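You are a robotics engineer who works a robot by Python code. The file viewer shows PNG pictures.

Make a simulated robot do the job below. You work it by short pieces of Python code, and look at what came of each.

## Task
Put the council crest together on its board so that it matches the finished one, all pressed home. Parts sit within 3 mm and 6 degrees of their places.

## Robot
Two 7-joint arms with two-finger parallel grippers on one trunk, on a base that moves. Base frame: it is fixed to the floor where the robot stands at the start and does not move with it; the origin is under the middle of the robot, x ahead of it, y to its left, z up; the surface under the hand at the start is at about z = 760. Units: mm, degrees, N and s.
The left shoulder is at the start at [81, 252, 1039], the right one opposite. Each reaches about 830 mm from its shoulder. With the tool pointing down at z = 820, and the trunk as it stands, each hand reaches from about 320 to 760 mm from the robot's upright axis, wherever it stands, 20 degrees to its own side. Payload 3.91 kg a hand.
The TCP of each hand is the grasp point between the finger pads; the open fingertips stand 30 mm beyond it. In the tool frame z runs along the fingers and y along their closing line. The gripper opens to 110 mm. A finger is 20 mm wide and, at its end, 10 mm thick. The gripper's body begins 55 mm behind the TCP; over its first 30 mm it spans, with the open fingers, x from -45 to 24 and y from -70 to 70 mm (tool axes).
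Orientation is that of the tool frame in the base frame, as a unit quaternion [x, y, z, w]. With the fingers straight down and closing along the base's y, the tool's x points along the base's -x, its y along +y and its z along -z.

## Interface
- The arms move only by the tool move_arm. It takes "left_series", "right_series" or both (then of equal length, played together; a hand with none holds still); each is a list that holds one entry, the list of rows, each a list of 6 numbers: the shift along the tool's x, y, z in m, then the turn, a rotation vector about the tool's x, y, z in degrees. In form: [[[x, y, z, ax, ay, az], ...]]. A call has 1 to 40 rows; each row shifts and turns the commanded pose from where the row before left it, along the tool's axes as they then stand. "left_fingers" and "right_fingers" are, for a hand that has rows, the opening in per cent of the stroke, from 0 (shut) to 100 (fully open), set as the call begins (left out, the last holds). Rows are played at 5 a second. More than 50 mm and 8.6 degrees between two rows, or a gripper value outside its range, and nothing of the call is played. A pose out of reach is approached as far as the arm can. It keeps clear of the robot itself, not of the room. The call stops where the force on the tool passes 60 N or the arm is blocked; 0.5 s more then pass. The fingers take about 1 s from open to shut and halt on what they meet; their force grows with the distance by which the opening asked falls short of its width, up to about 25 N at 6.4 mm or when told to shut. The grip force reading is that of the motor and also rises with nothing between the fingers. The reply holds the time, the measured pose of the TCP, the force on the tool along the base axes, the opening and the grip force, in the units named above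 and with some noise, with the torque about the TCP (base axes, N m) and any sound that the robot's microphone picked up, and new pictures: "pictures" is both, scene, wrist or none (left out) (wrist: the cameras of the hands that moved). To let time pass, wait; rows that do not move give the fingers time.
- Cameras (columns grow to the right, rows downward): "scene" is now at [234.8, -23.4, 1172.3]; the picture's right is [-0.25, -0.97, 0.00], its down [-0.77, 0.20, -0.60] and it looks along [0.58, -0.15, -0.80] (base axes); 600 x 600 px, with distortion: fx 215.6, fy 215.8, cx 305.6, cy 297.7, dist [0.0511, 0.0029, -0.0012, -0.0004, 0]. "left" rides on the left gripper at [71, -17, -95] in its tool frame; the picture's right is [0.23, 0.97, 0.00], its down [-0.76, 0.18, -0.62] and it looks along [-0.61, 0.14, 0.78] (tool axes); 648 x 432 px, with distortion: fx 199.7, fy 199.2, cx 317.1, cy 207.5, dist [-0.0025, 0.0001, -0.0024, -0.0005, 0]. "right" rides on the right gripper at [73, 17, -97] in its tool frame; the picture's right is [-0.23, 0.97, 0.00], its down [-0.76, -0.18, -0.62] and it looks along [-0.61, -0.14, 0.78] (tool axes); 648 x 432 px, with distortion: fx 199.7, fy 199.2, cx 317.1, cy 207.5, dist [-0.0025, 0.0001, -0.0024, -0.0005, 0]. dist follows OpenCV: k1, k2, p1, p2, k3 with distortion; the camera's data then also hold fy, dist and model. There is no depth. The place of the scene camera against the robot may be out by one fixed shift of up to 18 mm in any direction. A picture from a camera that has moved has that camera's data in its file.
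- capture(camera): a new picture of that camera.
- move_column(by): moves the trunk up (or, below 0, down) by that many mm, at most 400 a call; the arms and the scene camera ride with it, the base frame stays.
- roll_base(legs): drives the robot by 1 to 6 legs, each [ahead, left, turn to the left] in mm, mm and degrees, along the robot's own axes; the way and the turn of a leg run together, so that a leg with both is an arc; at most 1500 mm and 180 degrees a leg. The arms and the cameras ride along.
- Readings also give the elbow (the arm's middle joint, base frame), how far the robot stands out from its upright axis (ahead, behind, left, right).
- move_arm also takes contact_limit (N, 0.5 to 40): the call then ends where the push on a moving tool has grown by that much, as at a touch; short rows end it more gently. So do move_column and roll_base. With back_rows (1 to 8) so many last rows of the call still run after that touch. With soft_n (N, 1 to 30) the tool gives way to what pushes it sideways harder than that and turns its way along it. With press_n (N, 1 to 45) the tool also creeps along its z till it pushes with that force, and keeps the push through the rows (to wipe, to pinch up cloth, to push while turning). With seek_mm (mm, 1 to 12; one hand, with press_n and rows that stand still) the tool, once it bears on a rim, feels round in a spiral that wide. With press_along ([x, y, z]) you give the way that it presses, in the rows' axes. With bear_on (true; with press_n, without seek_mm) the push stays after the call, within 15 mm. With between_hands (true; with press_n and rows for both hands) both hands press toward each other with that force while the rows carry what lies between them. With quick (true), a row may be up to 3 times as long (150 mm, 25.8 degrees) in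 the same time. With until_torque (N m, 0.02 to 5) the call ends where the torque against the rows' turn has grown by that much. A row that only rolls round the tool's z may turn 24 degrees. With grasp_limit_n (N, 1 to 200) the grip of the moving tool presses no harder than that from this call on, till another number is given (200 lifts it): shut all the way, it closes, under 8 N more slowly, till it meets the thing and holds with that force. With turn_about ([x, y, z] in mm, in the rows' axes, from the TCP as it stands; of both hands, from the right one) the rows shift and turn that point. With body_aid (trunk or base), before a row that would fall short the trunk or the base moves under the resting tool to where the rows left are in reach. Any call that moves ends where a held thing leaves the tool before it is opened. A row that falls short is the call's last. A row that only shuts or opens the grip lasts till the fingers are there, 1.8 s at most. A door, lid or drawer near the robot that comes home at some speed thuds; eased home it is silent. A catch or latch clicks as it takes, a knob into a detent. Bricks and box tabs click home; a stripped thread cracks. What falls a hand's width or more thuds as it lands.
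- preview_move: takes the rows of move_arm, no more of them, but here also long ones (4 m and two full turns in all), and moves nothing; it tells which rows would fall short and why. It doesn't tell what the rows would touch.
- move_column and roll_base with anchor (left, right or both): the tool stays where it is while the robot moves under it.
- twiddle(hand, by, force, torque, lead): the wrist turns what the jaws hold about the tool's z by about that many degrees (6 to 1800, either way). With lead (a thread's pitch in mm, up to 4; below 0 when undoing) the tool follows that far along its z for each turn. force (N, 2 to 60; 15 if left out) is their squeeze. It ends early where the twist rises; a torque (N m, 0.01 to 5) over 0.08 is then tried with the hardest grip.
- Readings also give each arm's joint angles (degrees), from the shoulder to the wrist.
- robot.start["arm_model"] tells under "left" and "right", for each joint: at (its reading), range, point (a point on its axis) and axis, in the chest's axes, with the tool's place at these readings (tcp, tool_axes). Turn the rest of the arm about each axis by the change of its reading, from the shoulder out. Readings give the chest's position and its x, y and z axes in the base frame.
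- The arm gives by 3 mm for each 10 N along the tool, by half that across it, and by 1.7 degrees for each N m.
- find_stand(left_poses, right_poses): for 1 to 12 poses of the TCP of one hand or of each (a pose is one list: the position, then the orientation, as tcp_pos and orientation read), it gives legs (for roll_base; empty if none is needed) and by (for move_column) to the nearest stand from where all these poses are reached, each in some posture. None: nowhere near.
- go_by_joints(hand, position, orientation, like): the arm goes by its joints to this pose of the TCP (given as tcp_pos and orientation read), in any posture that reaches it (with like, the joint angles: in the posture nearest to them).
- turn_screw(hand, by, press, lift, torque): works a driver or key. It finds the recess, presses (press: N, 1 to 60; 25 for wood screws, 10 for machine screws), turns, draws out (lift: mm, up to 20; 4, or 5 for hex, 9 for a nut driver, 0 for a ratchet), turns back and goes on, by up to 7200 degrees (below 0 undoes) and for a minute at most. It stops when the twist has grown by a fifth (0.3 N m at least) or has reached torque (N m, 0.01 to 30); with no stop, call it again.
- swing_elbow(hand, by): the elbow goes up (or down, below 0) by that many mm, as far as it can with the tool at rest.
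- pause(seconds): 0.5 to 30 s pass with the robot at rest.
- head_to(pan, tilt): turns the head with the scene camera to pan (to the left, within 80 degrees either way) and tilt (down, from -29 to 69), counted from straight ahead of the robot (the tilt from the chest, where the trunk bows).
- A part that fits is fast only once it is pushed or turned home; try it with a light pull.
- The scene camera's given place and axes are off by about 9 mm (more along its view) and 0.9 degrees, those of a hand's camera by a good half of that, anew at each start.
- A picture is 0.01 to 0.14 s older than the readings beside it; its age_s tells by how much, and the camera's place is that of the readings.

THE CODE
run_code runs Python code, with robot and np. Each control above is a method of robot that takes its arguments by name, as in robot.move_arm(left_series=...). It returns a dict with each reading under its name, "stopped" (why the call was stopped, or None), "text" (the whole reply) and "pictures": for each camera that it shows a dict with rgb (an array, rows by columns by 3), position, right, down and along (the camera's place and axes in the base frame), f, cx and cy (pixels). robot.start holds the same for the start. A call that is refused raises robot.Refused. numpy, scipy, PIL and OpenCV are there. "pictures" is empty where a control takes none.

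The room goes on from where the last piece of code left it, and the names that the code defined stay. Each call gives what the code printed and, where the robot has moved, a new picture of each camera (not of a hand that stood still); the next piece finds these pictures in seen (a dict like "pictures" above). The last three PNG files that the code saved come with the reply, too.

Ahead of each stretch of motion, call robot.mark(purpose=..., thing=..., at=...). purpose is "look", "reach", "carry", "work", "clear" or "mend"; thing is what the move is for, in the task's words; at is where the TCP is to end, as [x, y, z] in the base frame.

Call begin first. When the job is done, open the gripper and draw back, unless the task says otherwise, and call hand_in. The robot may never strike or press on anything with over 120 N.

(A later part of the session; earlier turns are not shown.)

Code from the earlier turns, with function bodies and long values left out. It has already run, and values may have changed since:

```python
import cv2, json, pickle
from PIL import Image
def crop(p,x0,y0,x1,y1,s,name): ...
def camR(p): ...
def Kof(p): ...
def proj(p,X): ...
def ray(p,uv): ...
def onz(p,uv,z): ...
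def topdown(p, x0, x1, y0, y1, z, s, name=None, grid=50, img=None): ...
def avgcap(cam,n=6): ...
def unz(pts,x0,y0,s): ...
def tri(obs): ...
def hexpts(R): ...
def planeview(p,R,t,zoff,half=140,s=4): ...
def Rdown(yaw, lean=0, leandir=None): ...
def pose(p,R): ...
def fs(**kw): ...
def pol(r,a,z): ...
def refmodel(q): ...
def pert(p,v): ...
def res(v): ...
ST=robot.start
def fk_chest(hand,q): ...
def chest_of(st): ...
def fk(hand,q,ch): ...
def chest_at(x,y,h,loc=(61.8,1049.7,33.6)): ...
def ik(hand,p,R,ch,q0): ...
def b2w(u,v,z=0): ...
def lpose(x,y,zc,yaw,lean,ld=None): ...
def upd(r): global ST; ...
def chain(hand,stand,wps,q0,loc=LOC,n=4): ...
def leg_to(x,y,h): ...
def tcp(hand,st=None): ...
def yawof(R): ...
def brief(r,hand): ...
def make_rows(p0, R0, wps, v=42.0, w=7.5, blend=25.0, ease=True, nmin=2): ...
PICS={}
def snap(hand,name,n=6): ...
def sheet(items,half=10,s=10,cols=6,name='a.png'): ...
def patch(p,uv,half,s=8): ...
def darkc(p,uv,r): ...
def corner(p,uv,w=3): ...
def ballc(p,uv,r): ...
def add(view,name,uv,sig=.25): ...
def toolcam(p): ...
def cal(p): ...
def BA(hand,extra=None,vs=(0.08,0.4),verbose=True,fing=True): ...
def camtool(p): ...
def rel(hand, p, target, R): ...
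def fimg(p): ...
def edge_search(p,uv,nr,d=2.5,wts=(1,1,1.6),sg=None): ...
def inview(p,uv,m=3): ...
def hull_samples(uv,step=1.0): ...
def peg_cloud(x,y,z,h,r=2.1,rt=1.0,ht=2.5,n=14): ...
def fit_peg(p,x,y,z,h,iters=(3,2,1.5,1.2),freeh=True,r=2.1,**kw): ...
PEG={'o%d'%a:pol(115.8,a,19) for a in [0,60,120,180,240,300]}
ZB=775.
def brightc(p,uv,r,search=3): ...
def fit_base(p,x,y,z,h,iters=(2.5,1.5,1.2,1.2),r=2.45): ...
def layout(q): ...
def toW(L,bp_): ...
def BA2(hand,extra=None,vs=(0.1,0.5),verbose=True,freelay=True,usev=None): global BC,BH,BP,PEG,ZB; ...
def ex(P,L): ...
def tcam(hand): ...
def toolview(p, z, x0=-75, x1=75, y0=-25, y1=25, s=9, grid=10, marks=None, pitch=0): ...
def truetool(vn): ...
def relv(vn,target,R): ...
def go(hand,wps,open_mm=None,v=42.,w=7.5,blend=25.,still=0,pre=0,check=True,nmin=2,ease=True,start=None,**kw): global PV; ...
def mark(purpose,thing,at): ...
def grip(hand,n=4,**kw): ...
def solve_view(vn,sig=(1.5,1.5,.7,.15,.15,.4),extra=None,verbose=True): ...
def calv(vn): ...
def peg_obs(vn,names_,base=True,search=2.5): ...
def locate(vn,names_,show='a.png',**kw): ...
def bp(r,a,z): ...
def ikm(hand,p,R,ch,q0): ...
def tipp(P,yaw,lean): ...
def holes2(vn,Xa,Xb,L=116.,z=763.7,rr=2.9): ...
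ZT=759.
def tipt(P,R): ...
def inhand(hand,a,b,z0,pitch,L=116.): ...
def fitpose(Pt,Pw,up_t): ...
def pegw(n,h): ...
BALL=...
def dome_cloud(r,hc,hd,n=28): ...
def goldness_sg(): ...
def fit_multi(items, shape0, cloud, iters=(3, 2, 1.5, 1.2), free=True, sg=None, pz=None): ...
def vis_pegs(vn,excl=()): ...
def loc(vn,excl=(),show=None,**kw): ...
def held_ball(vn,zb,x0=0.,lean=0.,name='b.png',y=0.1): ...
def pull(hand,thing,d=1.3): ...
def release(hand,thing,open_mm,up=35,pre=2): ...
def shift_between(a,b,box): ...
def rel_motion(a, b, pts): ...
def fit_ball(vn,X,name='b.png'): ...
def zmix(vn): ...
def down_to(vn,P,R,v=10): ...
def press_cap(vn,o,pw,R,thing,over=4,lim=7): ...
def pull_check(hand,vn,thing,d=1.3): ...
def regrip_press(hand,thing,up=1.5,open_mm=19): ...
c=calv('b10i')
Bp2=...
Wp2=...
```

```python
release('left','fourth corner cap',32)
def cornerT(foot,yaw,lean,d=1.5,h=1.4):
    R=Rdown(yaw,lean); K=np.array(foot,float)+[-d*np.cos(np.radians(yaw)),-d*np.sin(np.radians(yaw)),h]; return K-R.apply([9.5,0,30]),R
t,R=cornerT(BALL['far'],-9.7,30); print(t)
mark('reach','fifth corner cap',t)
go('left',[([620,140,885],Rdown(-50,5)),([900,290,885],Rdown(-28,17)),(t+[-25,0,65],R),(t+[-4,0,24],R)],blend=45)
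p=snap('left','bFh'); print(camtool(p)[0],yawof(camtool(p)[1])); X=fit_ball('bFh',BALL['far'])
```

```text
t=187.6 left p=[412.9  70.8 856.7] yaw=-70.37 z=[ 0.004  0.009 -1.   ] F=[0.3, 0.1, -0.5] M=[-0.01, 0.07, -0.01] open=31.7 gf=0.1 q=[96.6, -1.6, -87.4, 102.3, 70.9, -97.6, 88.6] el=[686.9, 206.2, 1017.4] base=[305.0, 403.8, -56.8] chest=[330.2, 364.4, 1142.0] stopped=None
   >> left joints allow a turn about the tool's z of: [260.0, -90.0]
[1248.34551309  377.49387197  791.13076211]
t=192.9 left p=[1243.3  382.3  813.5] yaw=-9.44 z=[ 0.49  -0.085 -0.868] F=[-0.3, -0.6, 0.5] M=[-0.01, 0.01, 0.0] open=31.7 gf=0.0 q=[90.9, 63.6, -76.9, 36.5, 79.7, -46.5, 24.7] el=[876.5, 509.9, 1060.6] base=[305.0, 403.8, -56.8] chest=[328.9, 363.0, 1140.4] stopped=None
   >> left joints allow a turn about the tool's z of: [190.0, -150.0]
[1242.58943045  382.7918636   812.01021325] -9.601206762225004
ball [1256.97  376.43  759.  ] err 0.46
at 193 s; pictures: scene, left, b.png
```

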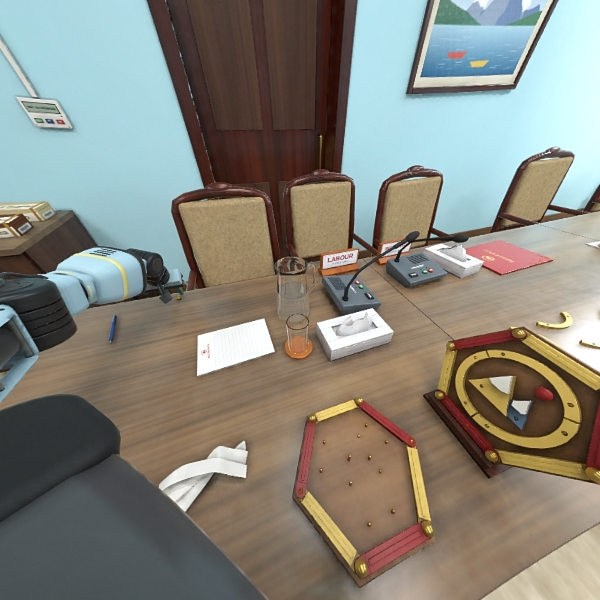

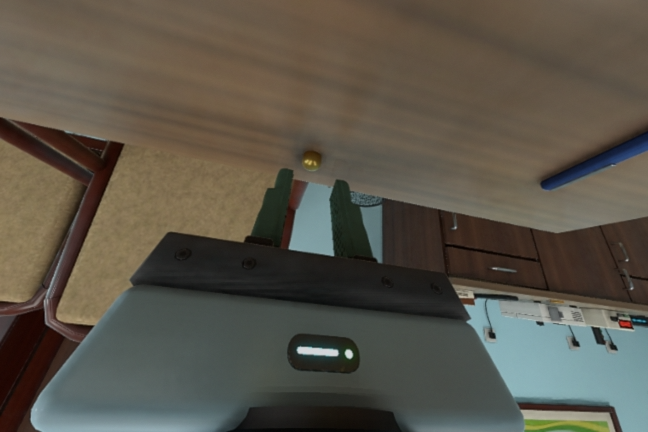

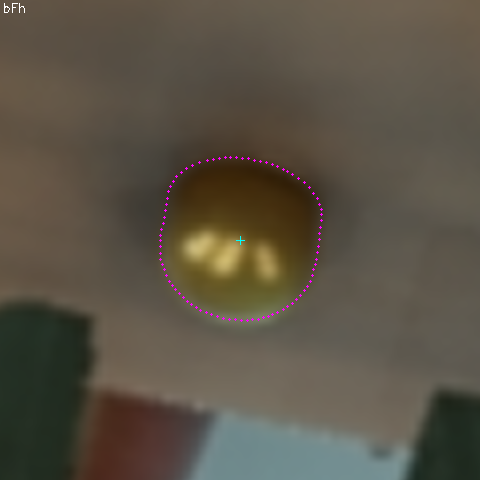

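```python
t,R=cornerT([1256.8,376.3,ZT],-9.7,30,d=2,h=1.6)
down_to('bFh',t,R,v=8)
p=snap('left','bFd'); print(camtool(p)[0]); X2=fit_ball('bFd',X); pc,Rc=truetool('bFd'); print('foot in tool',Rc.inv().apply(X2-pc),'corner',pc+Rc.apply([9.5,0,30]))
```

```text
t=194.1 left p=[1249.8  375.5  791. ] yaw=-9.57 z=[ 0.493 -0.08  -0.866] F=[-0.1, 0.6, -0.3] M=[-0.01, -0.02, 0.01] open=31.7 gf=0.0 q=[89.9, 57.0, -75.1, 25.1, 82.1, -44.4, 17.9] el=[870.6, 476.2, 1044.3] base=[305.0, 403.8, -56.8] chest=[328.9, 363.0, 1140.4] stopped=None
   >> left joints allow a turn about the tool's z of: [190.0, -150.0]
[1248.38101546  377.01123956  791.17845851]
ball [1259.37  377.25  759.  ] err 0.35
foot in tool [ 6.74882237  2.01563716 33.26779953] corner [1255.07584223  375.93170506  760.44958122]
at 194 s; pictures: scene, left, b.png
```

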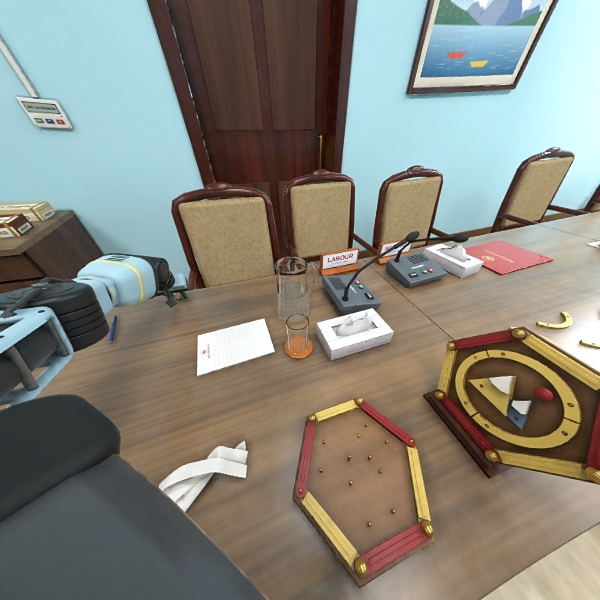

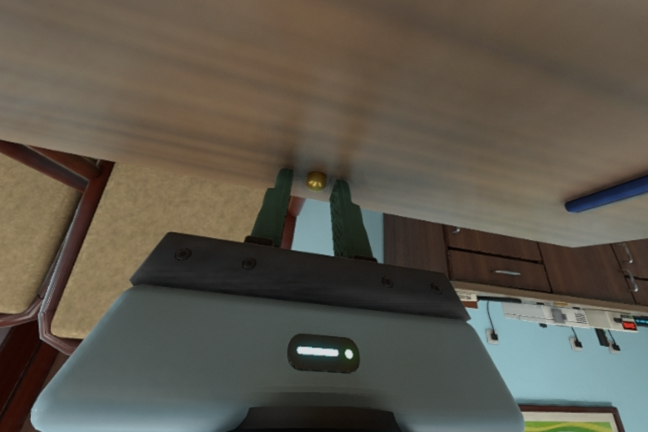

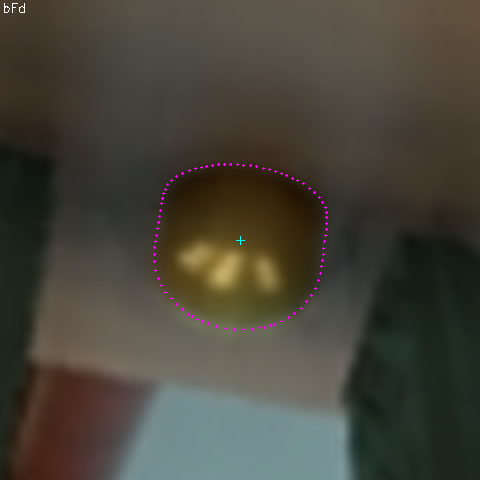

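```python
d=R.inv().apply([1.3*.985+.3,1.5,0])/1000
r=upd(robot.move_arm(left_series=[[list(d)+[0,0,0],[0.]*6]])); brief(r,'left')
grip('left',3)
p=snap('left','bFc'); print(camtool(p)[0]); pc,Rc=truetool('bFc'); X3=fit_ball('bFc',X2,'c.png'); o=Rc.inv().apply(X3-pc); print('foot in tool',o,'corner',pc+Rc.apply([9.5,0,30]),'tcp corner',PICS['bFc']['tcp']+Rc.apply([9.5,0,30]))
R=Rdown(-25,30); pw=pegw('o0',10.5); pt=pw-R.apply([o[0],0,o[2]])
mark('carry','fifth corner cap',pt)
p0,R0=tcp('left')
go('left',[(p0+[-30,0,70],R0),([860,250,885],Rdown(-15,30)),(pt+[25,25,62],R),(pt+[0,0,15],R)],blend=45)
p=snap('left','bFp',10); print(camtool(p)[0],yawof(camtool(p)[1]))
o1,i1=held_ball('bFc',o[2],o[0],30); o2,i2=held_ball('bFp',o[2],o[0],30); sheet([i1,i2],25,10,2,'b.png'); loc('bFp',show='a.png')
```

```text
t=194.6 left p=[1251.4  377.2  792. ] yaw=-9.57 z=[ 0.493 -0.08  -0.866] F=[-0.9, 1.2, -0.2] M=[0.01, 0.01, -0.01] open=31.7 gf=0.1 q=[90.2, 56.1, -74.6, 22.7, 82.7, -44.4, 16.0] el=[872.0, 468.6, 1043.3] base=[305.0, 403.8, -56.8] chest=[328.9, 362.9, 1140.4] stopped=None
   >> left joints allow a turn about the tool's z of: [190.0, -150.0]
t=195.6 left p=[1251.   377.1  791.7] yaw=-9.63 z=[ 0.497 -0.084 -0.864] F=[-0.1, -0.1, 0.3] M=[-0.02, 0.0, 0.02] open=14.4 gf=25.2 q=[89.8, 56.7, -74.7, 24.1, 82.4, -44.0, 17.1] el=[870.6, 475.8, 1043.6] base=[305.0, 403.8, -56.8] chest=[328.9, 363.2, 1140.4] stopped=None
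   >> left joints allow a turn about the tool's z of: [190.0, -150.0]
[1250.64306189  376.3252165   790.35870403]
ball [1258.79  374.81  759.  ] err 0.37
foot in tool [ 8.6304608  -0.12155363 31.26641138] corner [1257.44406556  375.16277998  759.65617823] tcp corner [1257.80100367  375.93756348  760.9974742 ]
t=201.1 left p=[495.8   1.9 832.2] yaw=-25.11 z=[ 0.45  -0.211 -0.868] F=[0.6, -0.2, -0.7] M=[-0.01, 0.0, -0.03] open=14.4 gf=25.2 q=[108.4, -6.2, -105.7, 92.5, 58.8, -96.5, 134.1] el=[670.4, 182.6, 1077.5] base=[305.0, 403.8, -56.8] chest=[329.6, 364.0, 1142.6] stopped=None
   >> left joints allow a turn about the tool's z of: [190.0, -50.0]
[494.00527471   3.76727356 832.83730084] -25.17005995995821
held bFc [ 8.69  0.1  31.23] 0.37
held bFp [ 8.72  0.1  31.22] 0.28
['r48', 'r132', 'r168', 'r252', 'r288', 'r12', 'gT', 'gL', 'bT', 'bL', 'sun']
bFp shift [-0.64 -0.31 -1.05] rot [-0.01 -0.06  0.27] rms 0.37 {'r252_t': 1.1, 'gT_t': 1.1, 'gL_t': 0.8, 'sun_t': 1.0}
  true tool [493.6    4.01 831.92] -24.9 [ 0.4512 -0.2113 -0.8671]
at 201 s; pictures: scene, left, c.png, b.png, a.png
```

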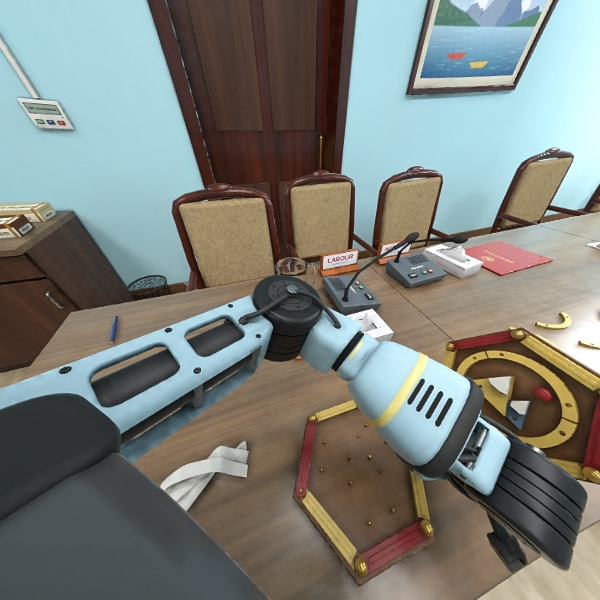

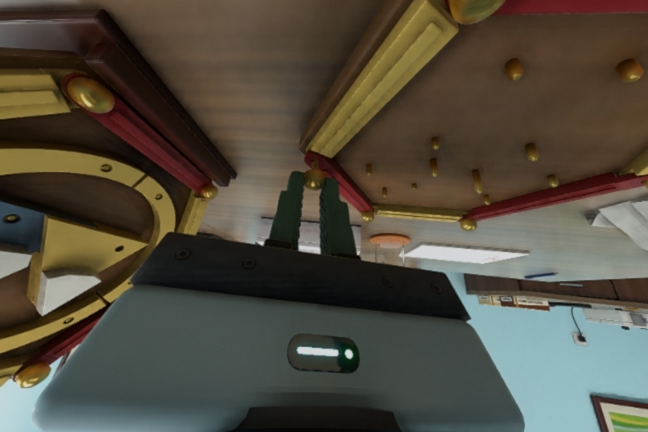

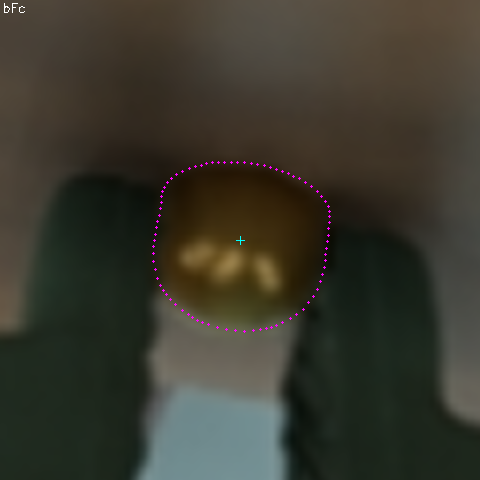

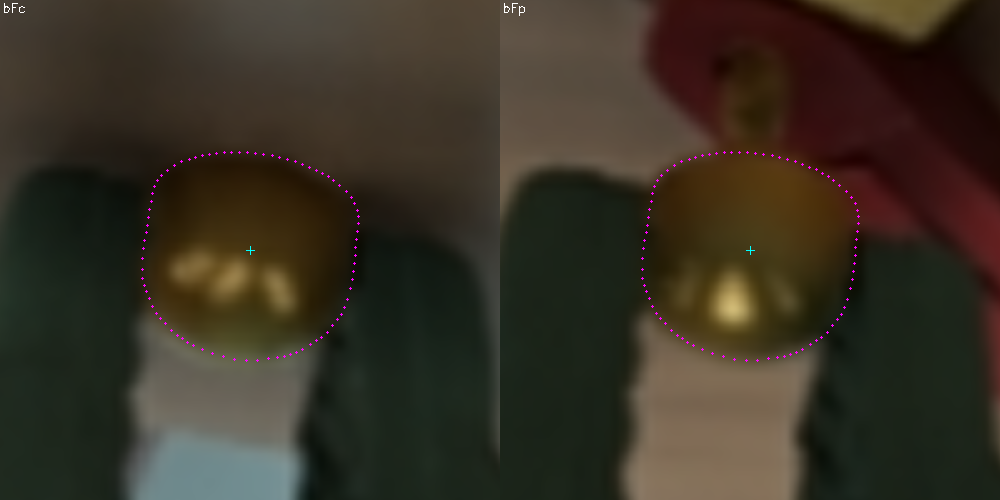

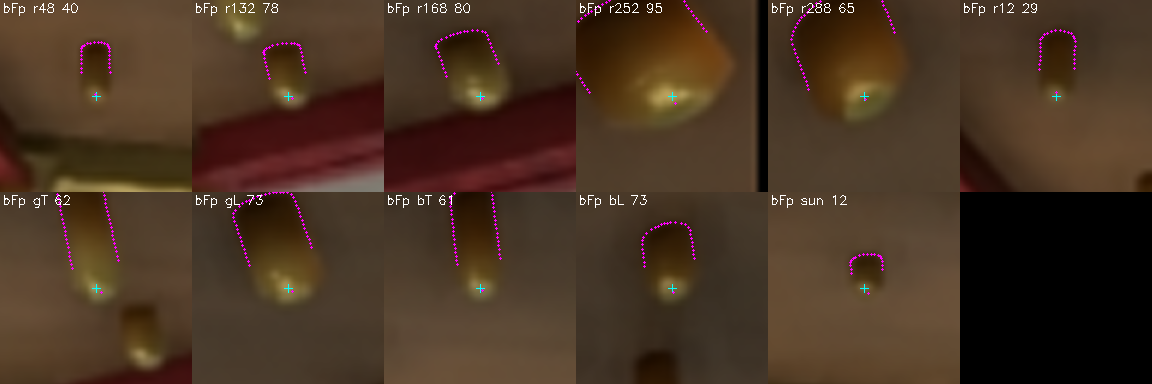

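```python
ok=press_cap('bFp',[8.25,.15,32.05],pw,R,'fifth corner cap',over=4.5,lim=8)
if ok: pull_check('left','bF','fifth corner cap',1.8)
else: snap('left','bFk'); loc('bFk'); sheet([(n,PICS[n],(315,178)) for n in ['bFp','bFk']],25,10,2,'b.png')
```

```text
seat [493.99   2.61 819.07]
t=203.7 left p=[495.3   0.9 819.7] yaw=-25.11 z=[ 0.452 -0.211 -0.867] F=[1.0, 1.5, -1.0] M=[0.03, -0.05, -0.02] open=14.4 gf=25.5 q=[106.9, -6.5, -106.5, 91.2, 57.5, -95.7, 133.8] el=[668.4, 185.7, 1070.9] base=[305.0, 403.8, -56.8] chest=[329.6, 364.0, 1142.6] stopped=stopped in row 11 (left hand): the force on the tool changed by as much as was asked; the commanded pose now lies on the row's line, as far along as the tool got
   >> left joints allow a turn about the tool's z of: [180.0, -60.0]
   >> heard: snap
   >> stopped in row 11 (left hand): the force on the tool changed by as much as was asked; the commanded pose now lies on the row's line, as far along as the tool got
t=204.8 left p=[495.    1.4 820.7] yaw=-25.08 z=[ 0.451 -0.209 -0.868] F=[-0.8, 0.6, -3.8] M=[0.02, 0.03, -0.02] open=14.4 gf=25.2 q=[107.0, -6.3, -106.4, 91.3, 57.6, -95.7, 133.8] el=[670.9, 184.1, 1066.4] base=[305.0, 403.8, -56.8] chest=[329.7, 363.8, 1142.6] stopped=None
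   >> left joints allow a turn about the tool's z of: [180.0, -60.0]
['r48', 'r132', 'r168', 'r288', 'r12', 'gT', 'gL', 'bT', 'bL', 'sun']
bFi shift [ 1.06  1.37 -0.  ] rot [-0.05 -0.06  0.24] rms 0.41 {'r132_t': 1.1, 'r288_t': 0.8, 'gT_t': 0.7, 'gL_t': 1.2, 'bT_t': 1.1, 'sun_t': 0.7}
  true tool [494.04   2.88 819.05] -24.95 [ 0.4524 -0.2117 -0.8663]
['r48', 'r132', 'r168', 'r288', 'r12', 'gT', 'gL', 'bT', 'bL', 'sun']
bFj shift [-1.47 -0.36 -1.74] rot [ 0.06 -0.1   0.17] rms 0.38 {'r132_t': 0.9, 'r12_t': 0.8, 'gT_t': 0.9, 'gL_t': 0.8, 'bT_t': 0.9}
  true tool [493.93   2.73 819.27] -24.99 [ 0.4512 -0.209  -0.8676]
rise against the board [-0.12 -0.15  0.21] in the world 1.47 force -3.8
at 205 s; pictures: scene, left, c.png
```

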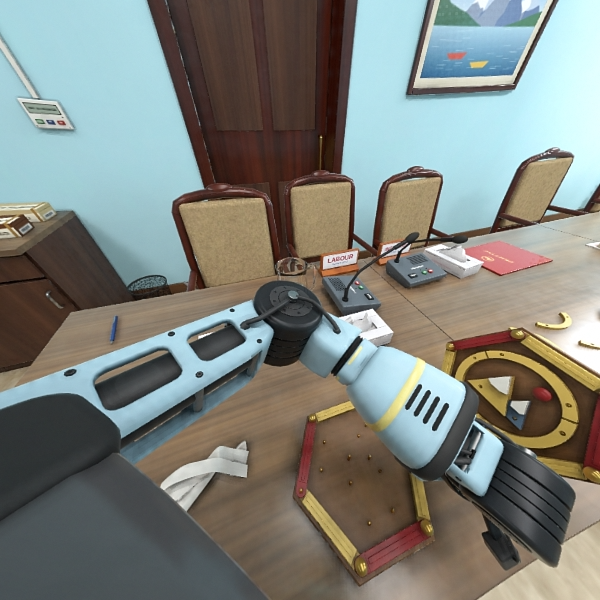

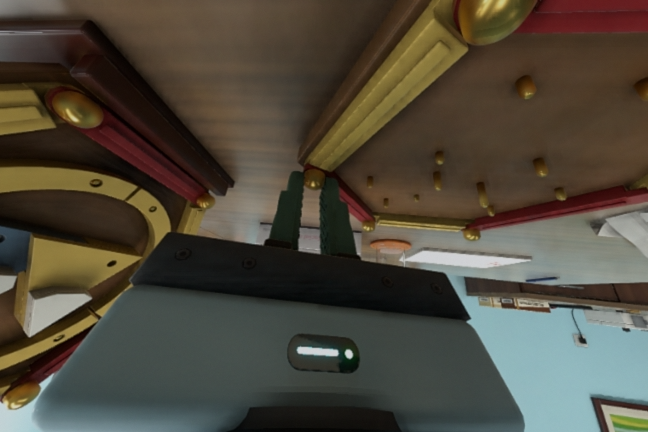

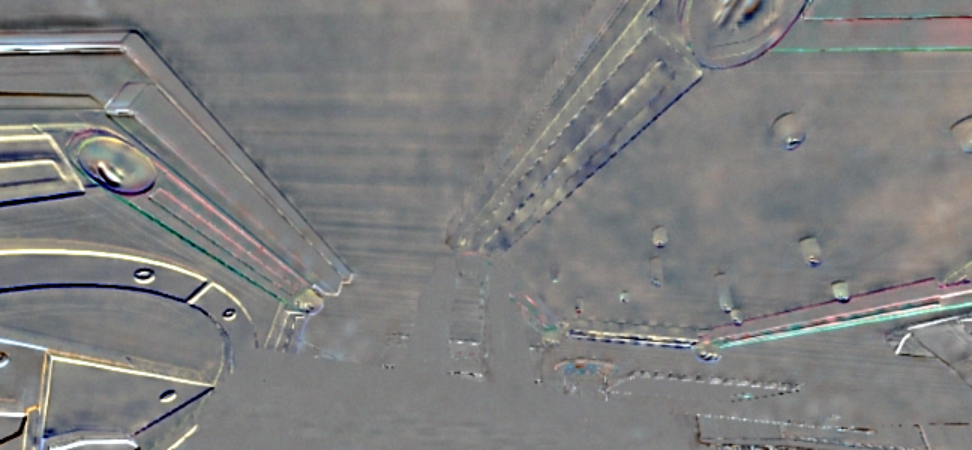

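```python
p0,R0=tcp('left'); mark('clear','fifth corner cap',[520,120,890])
go('left',[(p0+[0,0,55],R0),([525,125,890],Rdown(-57))],open_mm=32,pre=2,v=35)
mark('reach','sixth corner cap',BALL['near']+[0,0,33])
r=upd(robot.roll_base(legs=[leg_to(55,143,-10)])); brief(r,'left'); print(r['right_tcp_pos'])
A4={c:avgcap(c,8) for c in ['scene','right']}
for c in A4: A4[c]['hand']=c; PICS['A4'+c]=A4[c]
A4['right']['tcp'],A4['right']['R']=tcp('right')
R=Rdown(-9.7); t=BALL['near']+[0,0,33.2]
go('left',[(t+[0,-10,75],R),(t+[0,0,25],R)],blend=45)
p=snap('left','bNh'); print(camtool(p)[0],yawof(camtool(p)[1])); X=fit_ball('bNh',BALL['near'])
```

```text
t=208.7 left p=[525.4 125.7 891.1] yaw=-57.13 z=[ 0.002 -0.005 -1.   ] F=[0.4, 0.8, 0.0] M=[0.0, -0.02, -0.01] open=32.6 gf=0.2 q=[110.1, 20.4, -93.2, 121.4, 81.1, -88.6, 100.9] el=[799.4, 269.6, 1093.0] base=[305.0, 403.8, -56.8] chest=[329.0, 364.4, 1141.7] stopped=None
   >> left joints allow a turn about the tool's z of: [270.0, -70.0]
t=212.9 left p=[407.1 111.1 889. ] yaw=-10.78 z=[ 0.004 -0.002 -1.   ] F=[0.3, -0.8, -0.2] M=[-0.03, 0.02, -0.01] open=32.6 gf=0.1 q=[110.0, 20.4, -93.2, 121.4, 81.1, -88.6, 100.9] el=[491.6, 407.7, 1091.0] base=[50.5, 146.4, -10.4] chest=[98.2, 134.4, 1142.3] stopped=None
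[425.8, -241.2, 1181.0]
t=215.4 left p=[481.3 411.7 818.4] yaw=-9.87 z=[-0.002 -0.002 -1.   ] F=[-0.3, -0.2, 0.9] M=[-0.02, 0.02, 0.0] open=32.6 gf=0.0 q=[102.6, 74.0, -98.5, 125.9, 73.1, -74.5, 55.0] el=[333.4, 667.4, 1100.1] base=[50.5, 146.3, -10.4] chest=[98.0, 134.6, 1142.4] stopped=None
   >> left joints allow a turn about the tool's z of: [230.0, -110.0]
[478.85037616 411.85098237 817.3522619 ] -9.7640181724978
ball [481.54 410.1  759.  ] err 0.24
at 215 s; pictures: scene, right, left, b.png
```

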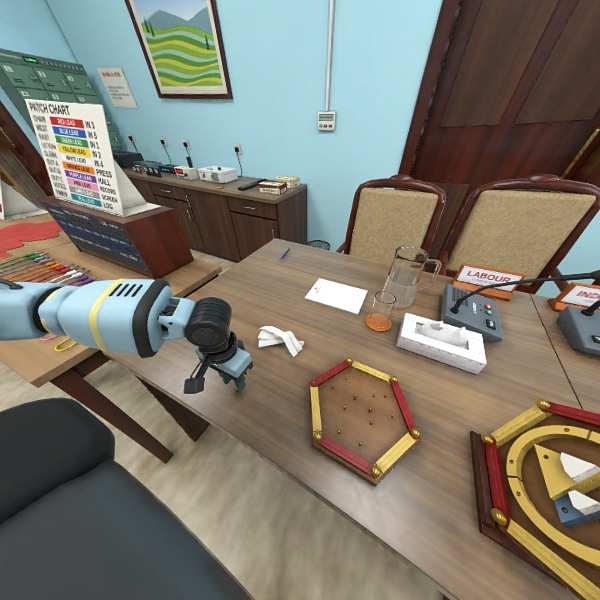

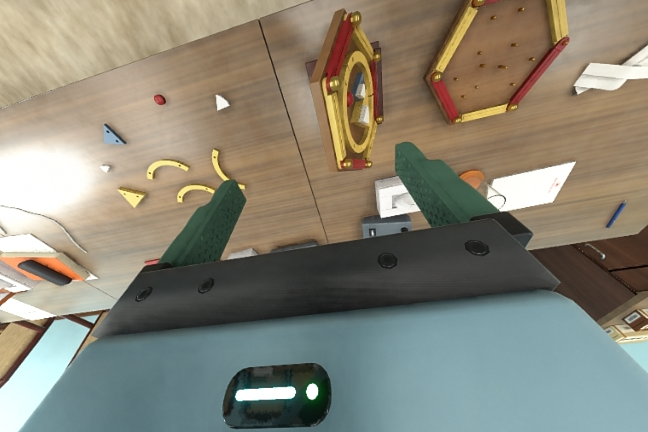

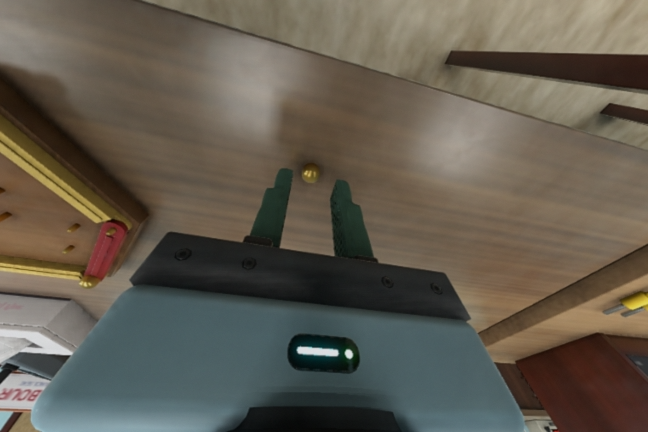

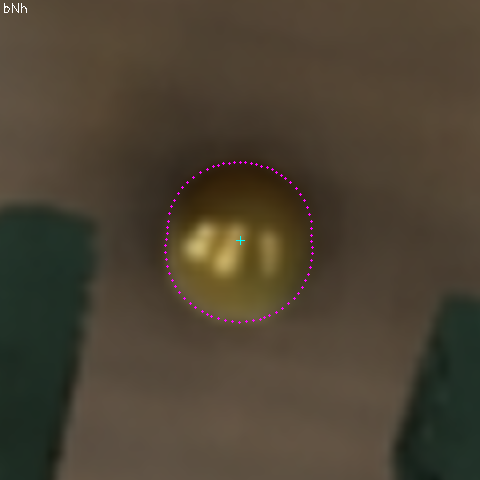

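```python
down_to('bNh',X+[0,0,33.4],R)
grip('left',3)
p=snap('left','bNc'); print(camtool(p)[0]); zb=zmix('bNc')-ZT
pw=pegw('o180',10.5); pt=pw+[0,0,zb]
mark('carry','sixth corner cap',pt)
p0,R0=tcp('left')
go('left',[(p0+[0,0,62],R0),(pt+[0,0,38],R),(pt+[0,0,14],R)],blend=35)
p=snap('left','bNp',10); print(camtool(p)[0],yawof(camtool(p)[1]))
o1,i1=held_ball('bNc',zb); o2,i2=held_ball('bNp',zb); sheet([i1,i2],25,10,2,'b.png'); loc('bNp',show='a.png')
```

```text
t=216.7 left p=[484.1 409.7 791.5] yaw=-9.87 z=[ 0.  0. -1.] F=[0.8, 0.4, 0.4] M=[0.0, 0.0, -0.01] open=32.6 gf=0.0 q=[99.7, 72.0, -99.5, 123.2, 70.3, -71.6, 55.4] el=[337.8, 659.3, 1090.9] base=[50.5, 146.3, -10.4] chest=[98.0, 134.6, 1142.4] stopped=None
   >> left joints allow a turn about the tool's z of: [230.0, -110.0]
t=217.9 left p=[484.2 409.5 791.7] yaw=-9.87 z=[ 0.  0. -1.] F=[0.6, -0.9, 0.7] M=[0.01, -0.01, 0.0] open=14.3 gf=25.4 q=[99.7, 72.0, -99.5, 123.2, 70.3, -71.6, 55.4] el=[337.8, 659.3, 1090.9] base=[50.5, 146.3, -10.4] chest=[98.0, 134.6, 1142.4] stopped=None
   >> left joints allow a turn about the tool's z of: [230.0, -110.0]
[484.32412548 409.22058143 792.14966675]
t=220.1 left p=[541.7 228.8 835.7] yaw=-9.18 z=[ 0.002 -0.004 -1.   ] F=[0.5, 0.3, 0.3] M=[0.03, 0.0, 0.01] open=14.3 gf=25.7 q=[106.7, 40.5, -95.6, 108.5, 78.4, -80.7, 70.3] el=[455.8, 523.1, 1083.2] base=[50.5, 146.3, -10.4] chest=[99.1, 134.9, 1140.3] stopped=None
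   >> left joints allow a turn about the tool's z of: [240.0, -100.0]
[542.05845941 229.18735535 835.04138503] -9.295670385730787
held bNc [ 0.7   0.1  32.92] 0.57
held bNp [ 1.13  0.1  32.92] 0.31
['r48', 'r132', 'r168', 'r252', 'r12', 'gT', 'gL', 'bT', 'bL', 'sun']
bNp shift [-0.4   0.77  0.42] rot [-0.11 -0.01  0.11] rms 0.18 {}
  true tool [541.67 229.91 835.47] -9.19 [ 9.0e-04 -4.8e-03 -1.0e+00]
at 220 s; pictures: scene, left, b.png, a.png
```

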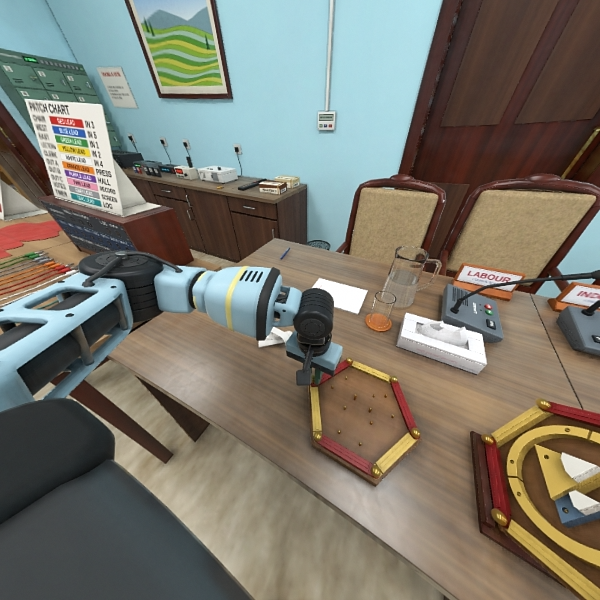

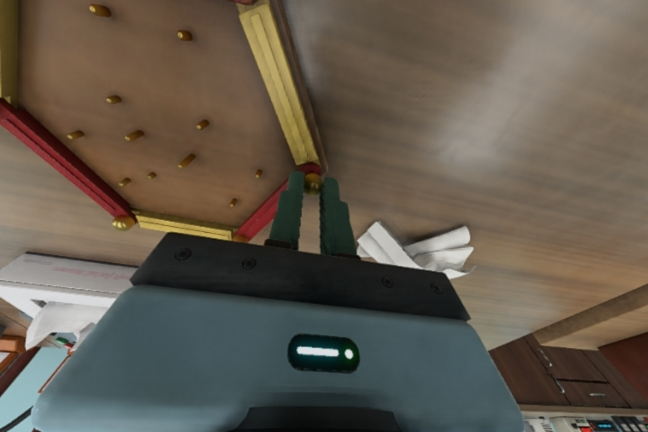

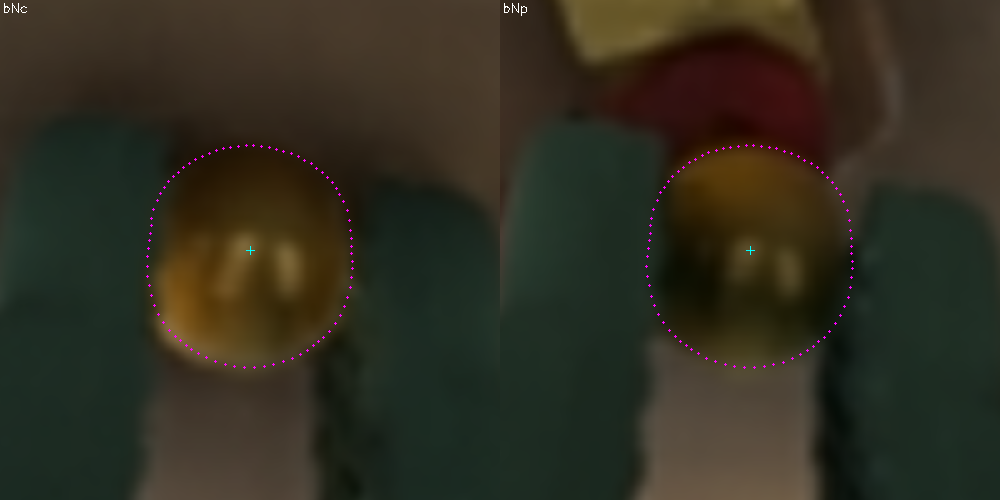

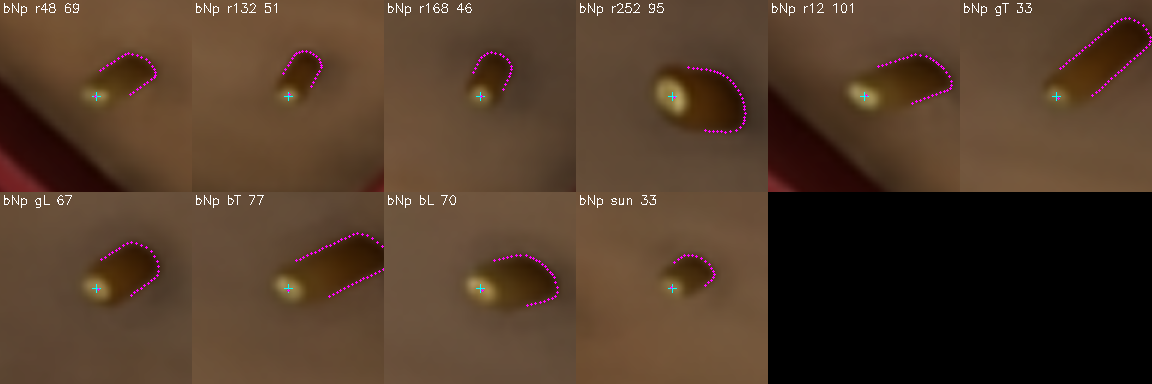

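```python
ok=press_cap('bNp',[1.0,.15,zb],pw,R,'sixth corner cap',over=4.5,lim=8)
if ok: pull_check('left','bN','sixth corner cap',1.6)
else: snap('left','bNk'); loc('bNk'); sheet([(n,PICS[n],(315,178)) for n in ['bNp','bNk']],25,10,2,'b.png')
```

```text
seat [542.13 227.36 820.11]
t=222.8 left p=[543.2 225.9 820.8] yaw=-9.76 z=[ 0.     0.002 -1.   ] F=[0.3, -0.4, -0.4] M=[-0.03, 0.0, -0.05] open=14.3 gf=25.0 q=[105.2, 39.4, -96.1, 107.0, 77.0, -80.0, 69.8] el=[459.0, 514.9, 1072.9] base=[50.5, 146.3, -10.4] chest=[99.0, 134.8, 1140.3] stopped=stopped in row 11 (left hand): the force on the tool changed by as much as was asked; the commanded pose now lies on the row's line, as far along as the tool got
   >> left joints allow a turn about the tool's z of: [240.0, -100.0]
   >> heard: snap
   >> stopped in row 11 (left hand): the force on the tool changed by as much as was asked; the commanded pose now lies on the row's line, as far along as the tool got
t=223.9 left p=[543.5 225.6 820.9] yaw=-9.76 z=[ 0.     0.002 -1.   ] F=[0.2, 0.4, -3.4] M=[-0.01, -0.01, 0.02] open=14.3 gf=25.5 q=[105.2, 39.3, -96.1, 106.9, 77.0, -80.0, 69.7] el=[459.0, 514.9, 1072.9] base=[50.5, 146.3, -10.4] chest=[99.3, 134.9, 1140.3] stopped=None
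   >> left joints allow a turn about the tool's z of: [240.0, -100.0]
['r48', 'r132', 'r168', 'r252', 'r12', 'gT', 'gL', 'bT', 'bL', 'sun']
bNi shift [ 0.3   1.32 -0.03] rot [-0.06  0.06  0.08] rms 0.21 {}
  true tool [541.8  227.73 820.37] -9.69 [-1.0e-04  3.6e-03 -1.0e+00]
['r48', 'r132', 'r168', 'r252', 'r12', 'gT', 'gL', 'bT', 'bL', 'sun']
bNj shift [ 0.    1.43 -0.12] rot [-0.04  0.05  0.16] rms 0.21 {}
  true tool [541.84 227.7  820.33] -9.63 [-8.0e-04  4.3e-03 -1.0e+00]
rise against the board [ 0.03 -0.03 -0.04] in the world 0.07 force -3.4
at 224 s; pictures: scene, left, c.png
```

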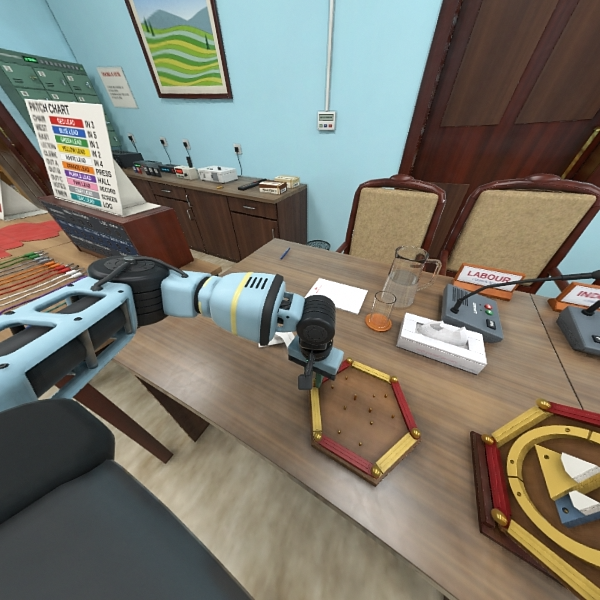

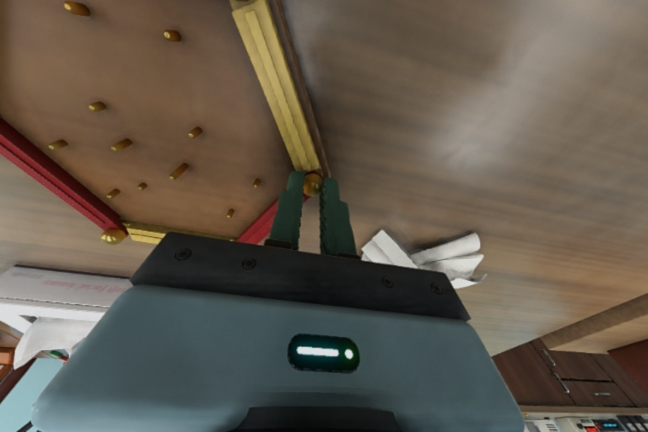

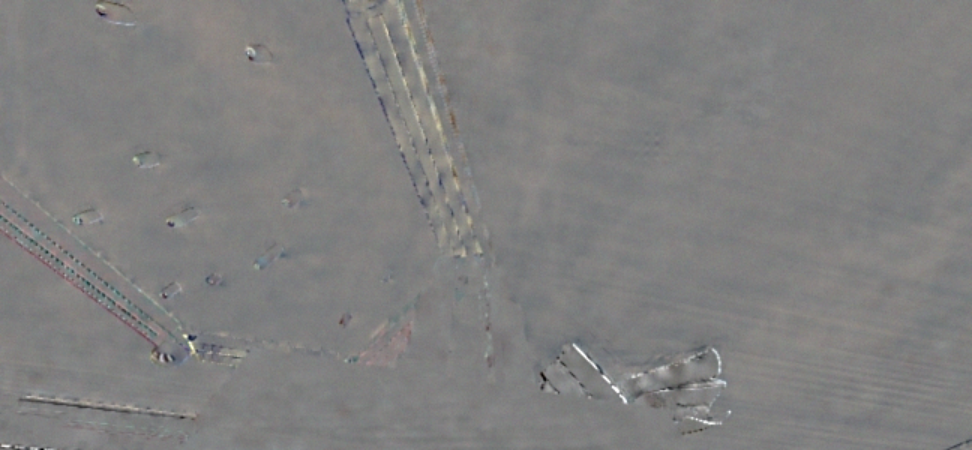

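```python
r=release('left','sixth corner cap',32)
print(ST.keys())
print(ST['text'][:1500])
```

```text
t=225.7 left p=[542.7 225.5 857.4] yaw=-9.76 z=[ 0.     0.002 -1.   ] F=[-0.5, -0.4, 0.7] M=[0.0, -0.01, 0.01] open=32.4 gf=0.1 q=[108.1, 40.3, -93.5, 109.1, 80.4, -83.6, 70.1] el=[461.3, 519.9, 1085.5] base=[50.5, 146.3, -10.4] chest=[99.0, 134.8, 1140.3] stopped=None
   >> left joints allow a turn about the tool's z of: [240.0, -100.0]
dict_keys(['stopped', 'text', 'time_s', 'left_tcp_pos', 'left_orientation', 'left_contact_force', 'left_moment', 'left_opening', 'left_gripper_force', 'left_joint angles', 'left_elbow', 'right_tcp_pos', 'right_orientation', 'right_contact_force', 'right_moment', 'right_opening', 'right_gripper_force', 'right_joint angles', 'right_elbow', "left joints allow a turn about the tool's z of", 'trunk travel left (down, up)', 'robot x, y, heading', 'stands out', 'chest position', 'chest axes', 'head pan, tilt', 'pictures'])
time_s: 225.7
left_tcp_pos: [542.7, 225.5, 857.4]
left_orientation: [0.085, 0.996, 0.001, 0.0]
left_contact_force: [-0.5, -0.4, 0.7]
left_moment: [0.0, -0.01, 0.01]
left_opening: 32.4
left_gripper_force: 0.1
left_joint angles: [108.1, 40.3, -93.5, 109.1, 80.4, -83.6, 70.1]
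left_elbow: [461.3, 519.9, 1085.5]
right_tcp_pos: [425.7, -241.0, 1181.1]
right_orientation: [0.089, 0.996, 0.0, 0.002]
right_contact_force: [-0.4, -0.1, 0.5]
right_moment: [-0.03, 0.01, -0.02]
right_opening: 110.1
right_gripper_force: 0.0
right_joint angles: [8.3, 136.4, 35.7, 103.4, 133.9, -87.3, 34.8]
right_elbow: [134.2, -350.6, 1364.2]
left joints allow a turn about the tool's z of: [240.0, -100.0]
trunk travel left (down, up): [-396.0, 118.0]
robot x, y, heading: [50.5, 146.3, -10.4]
stands out: [516.0, 292.0, 509.0, 550.0]
chest position: [99.0, 134.8, 1140.3]
chest axes: [[0.8753, -0.1593, -0.4567], [0.1791, 0.9838, 0.0], [0.4493, -0.0818, 0.8896]]
head pan, tilt: [28.0, 39.9]
at 226 s; pictures: scene, left
```

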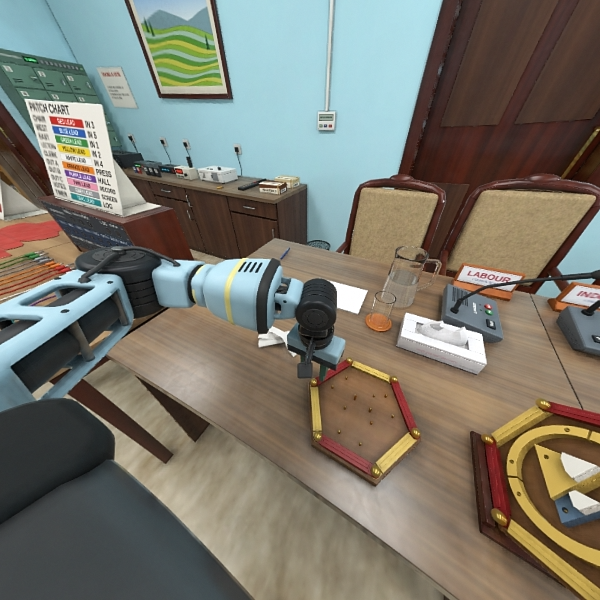

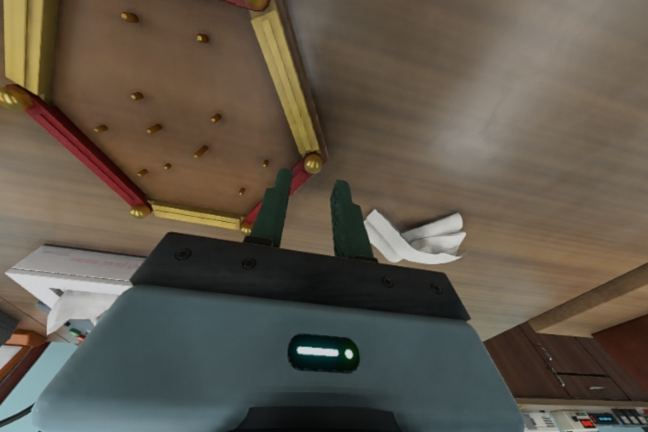

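```python
crop(PICS['A3scene'],445,335,600,465,6,'a.png')
```

```text
at 226 s; pictures: a.png
```

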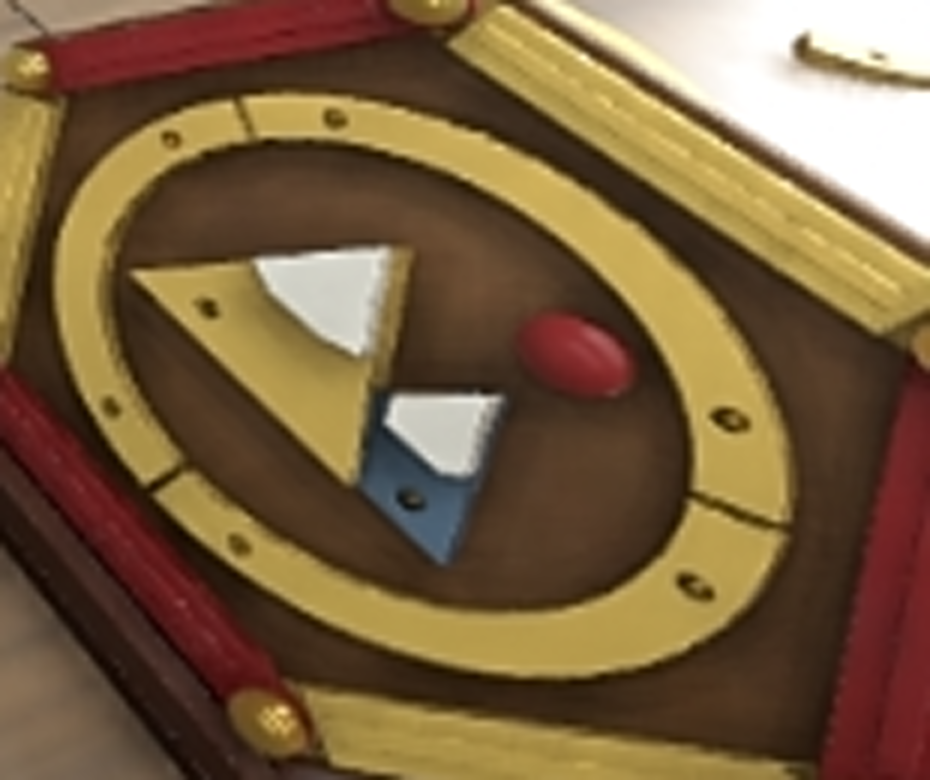

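```python
for n in ['A0right','A1right','A2right','A3right','A4right','SR','A0scene','A1scene','A2scene','A3scene','A4scene']:
    p=PICS[n]; print(n,p['position'].round(0),np.round(p['along'],2), p.get('hand'))
pr=snap('right','A5right')
Image.fromarray(cv2.resize(pr['rgb'],None,fx=1.6,fy=1.6,interpolation=cv2.INTER_CUBIC)).save('a.png')
Image.fromarray(cv2.resize(PICS['SR']['rgb'],None,fx=1.6,fy=1.6,interpolation=cv2.INTER_CUBIC)).save('b.png')
topdown(cal(PICS['A0right']),230,640,-980,-380,763,1.7,'c.png')
```

```text
A0right [ 362. -294. 1179.] [ 0.61 -0.14 -0.78] right
A1right [ 361. -292. 1278.] [ 0.61 -0.14 -0.78] right
A2right [ 436. -182. 1279.] [ 0.58 -0.24 -0.78] right
A3right [ 256.  -60. 1279.] [ 0.22 -0.59 -0.78] right
A4right [ 357. -211. 1279.] [ 0.57 -0.25 -0.78] right
SR [ 202.  -90. 1192.] [ 0.39 -0.63 -0.67] scene
A0scene [ 235.  -23. 1172.] [ 0.58 -0.15 -0.8 ] scene
A1scene [ 211.   51. 1299.] [ 0.68  0.36 -0.64] scene
A2scene [ 344.  183. 1299.] [ 0.73  0.24 -0.64] scene
A3scene [ 461.  255. 1300.] [ 0.67 -0.37 -0.64] scene
A4scene [ 270.  155. 1296.] [ 0.73  0.23 -0.64] scene
at 226 s; pictures: a.png, b.png, c.png
```

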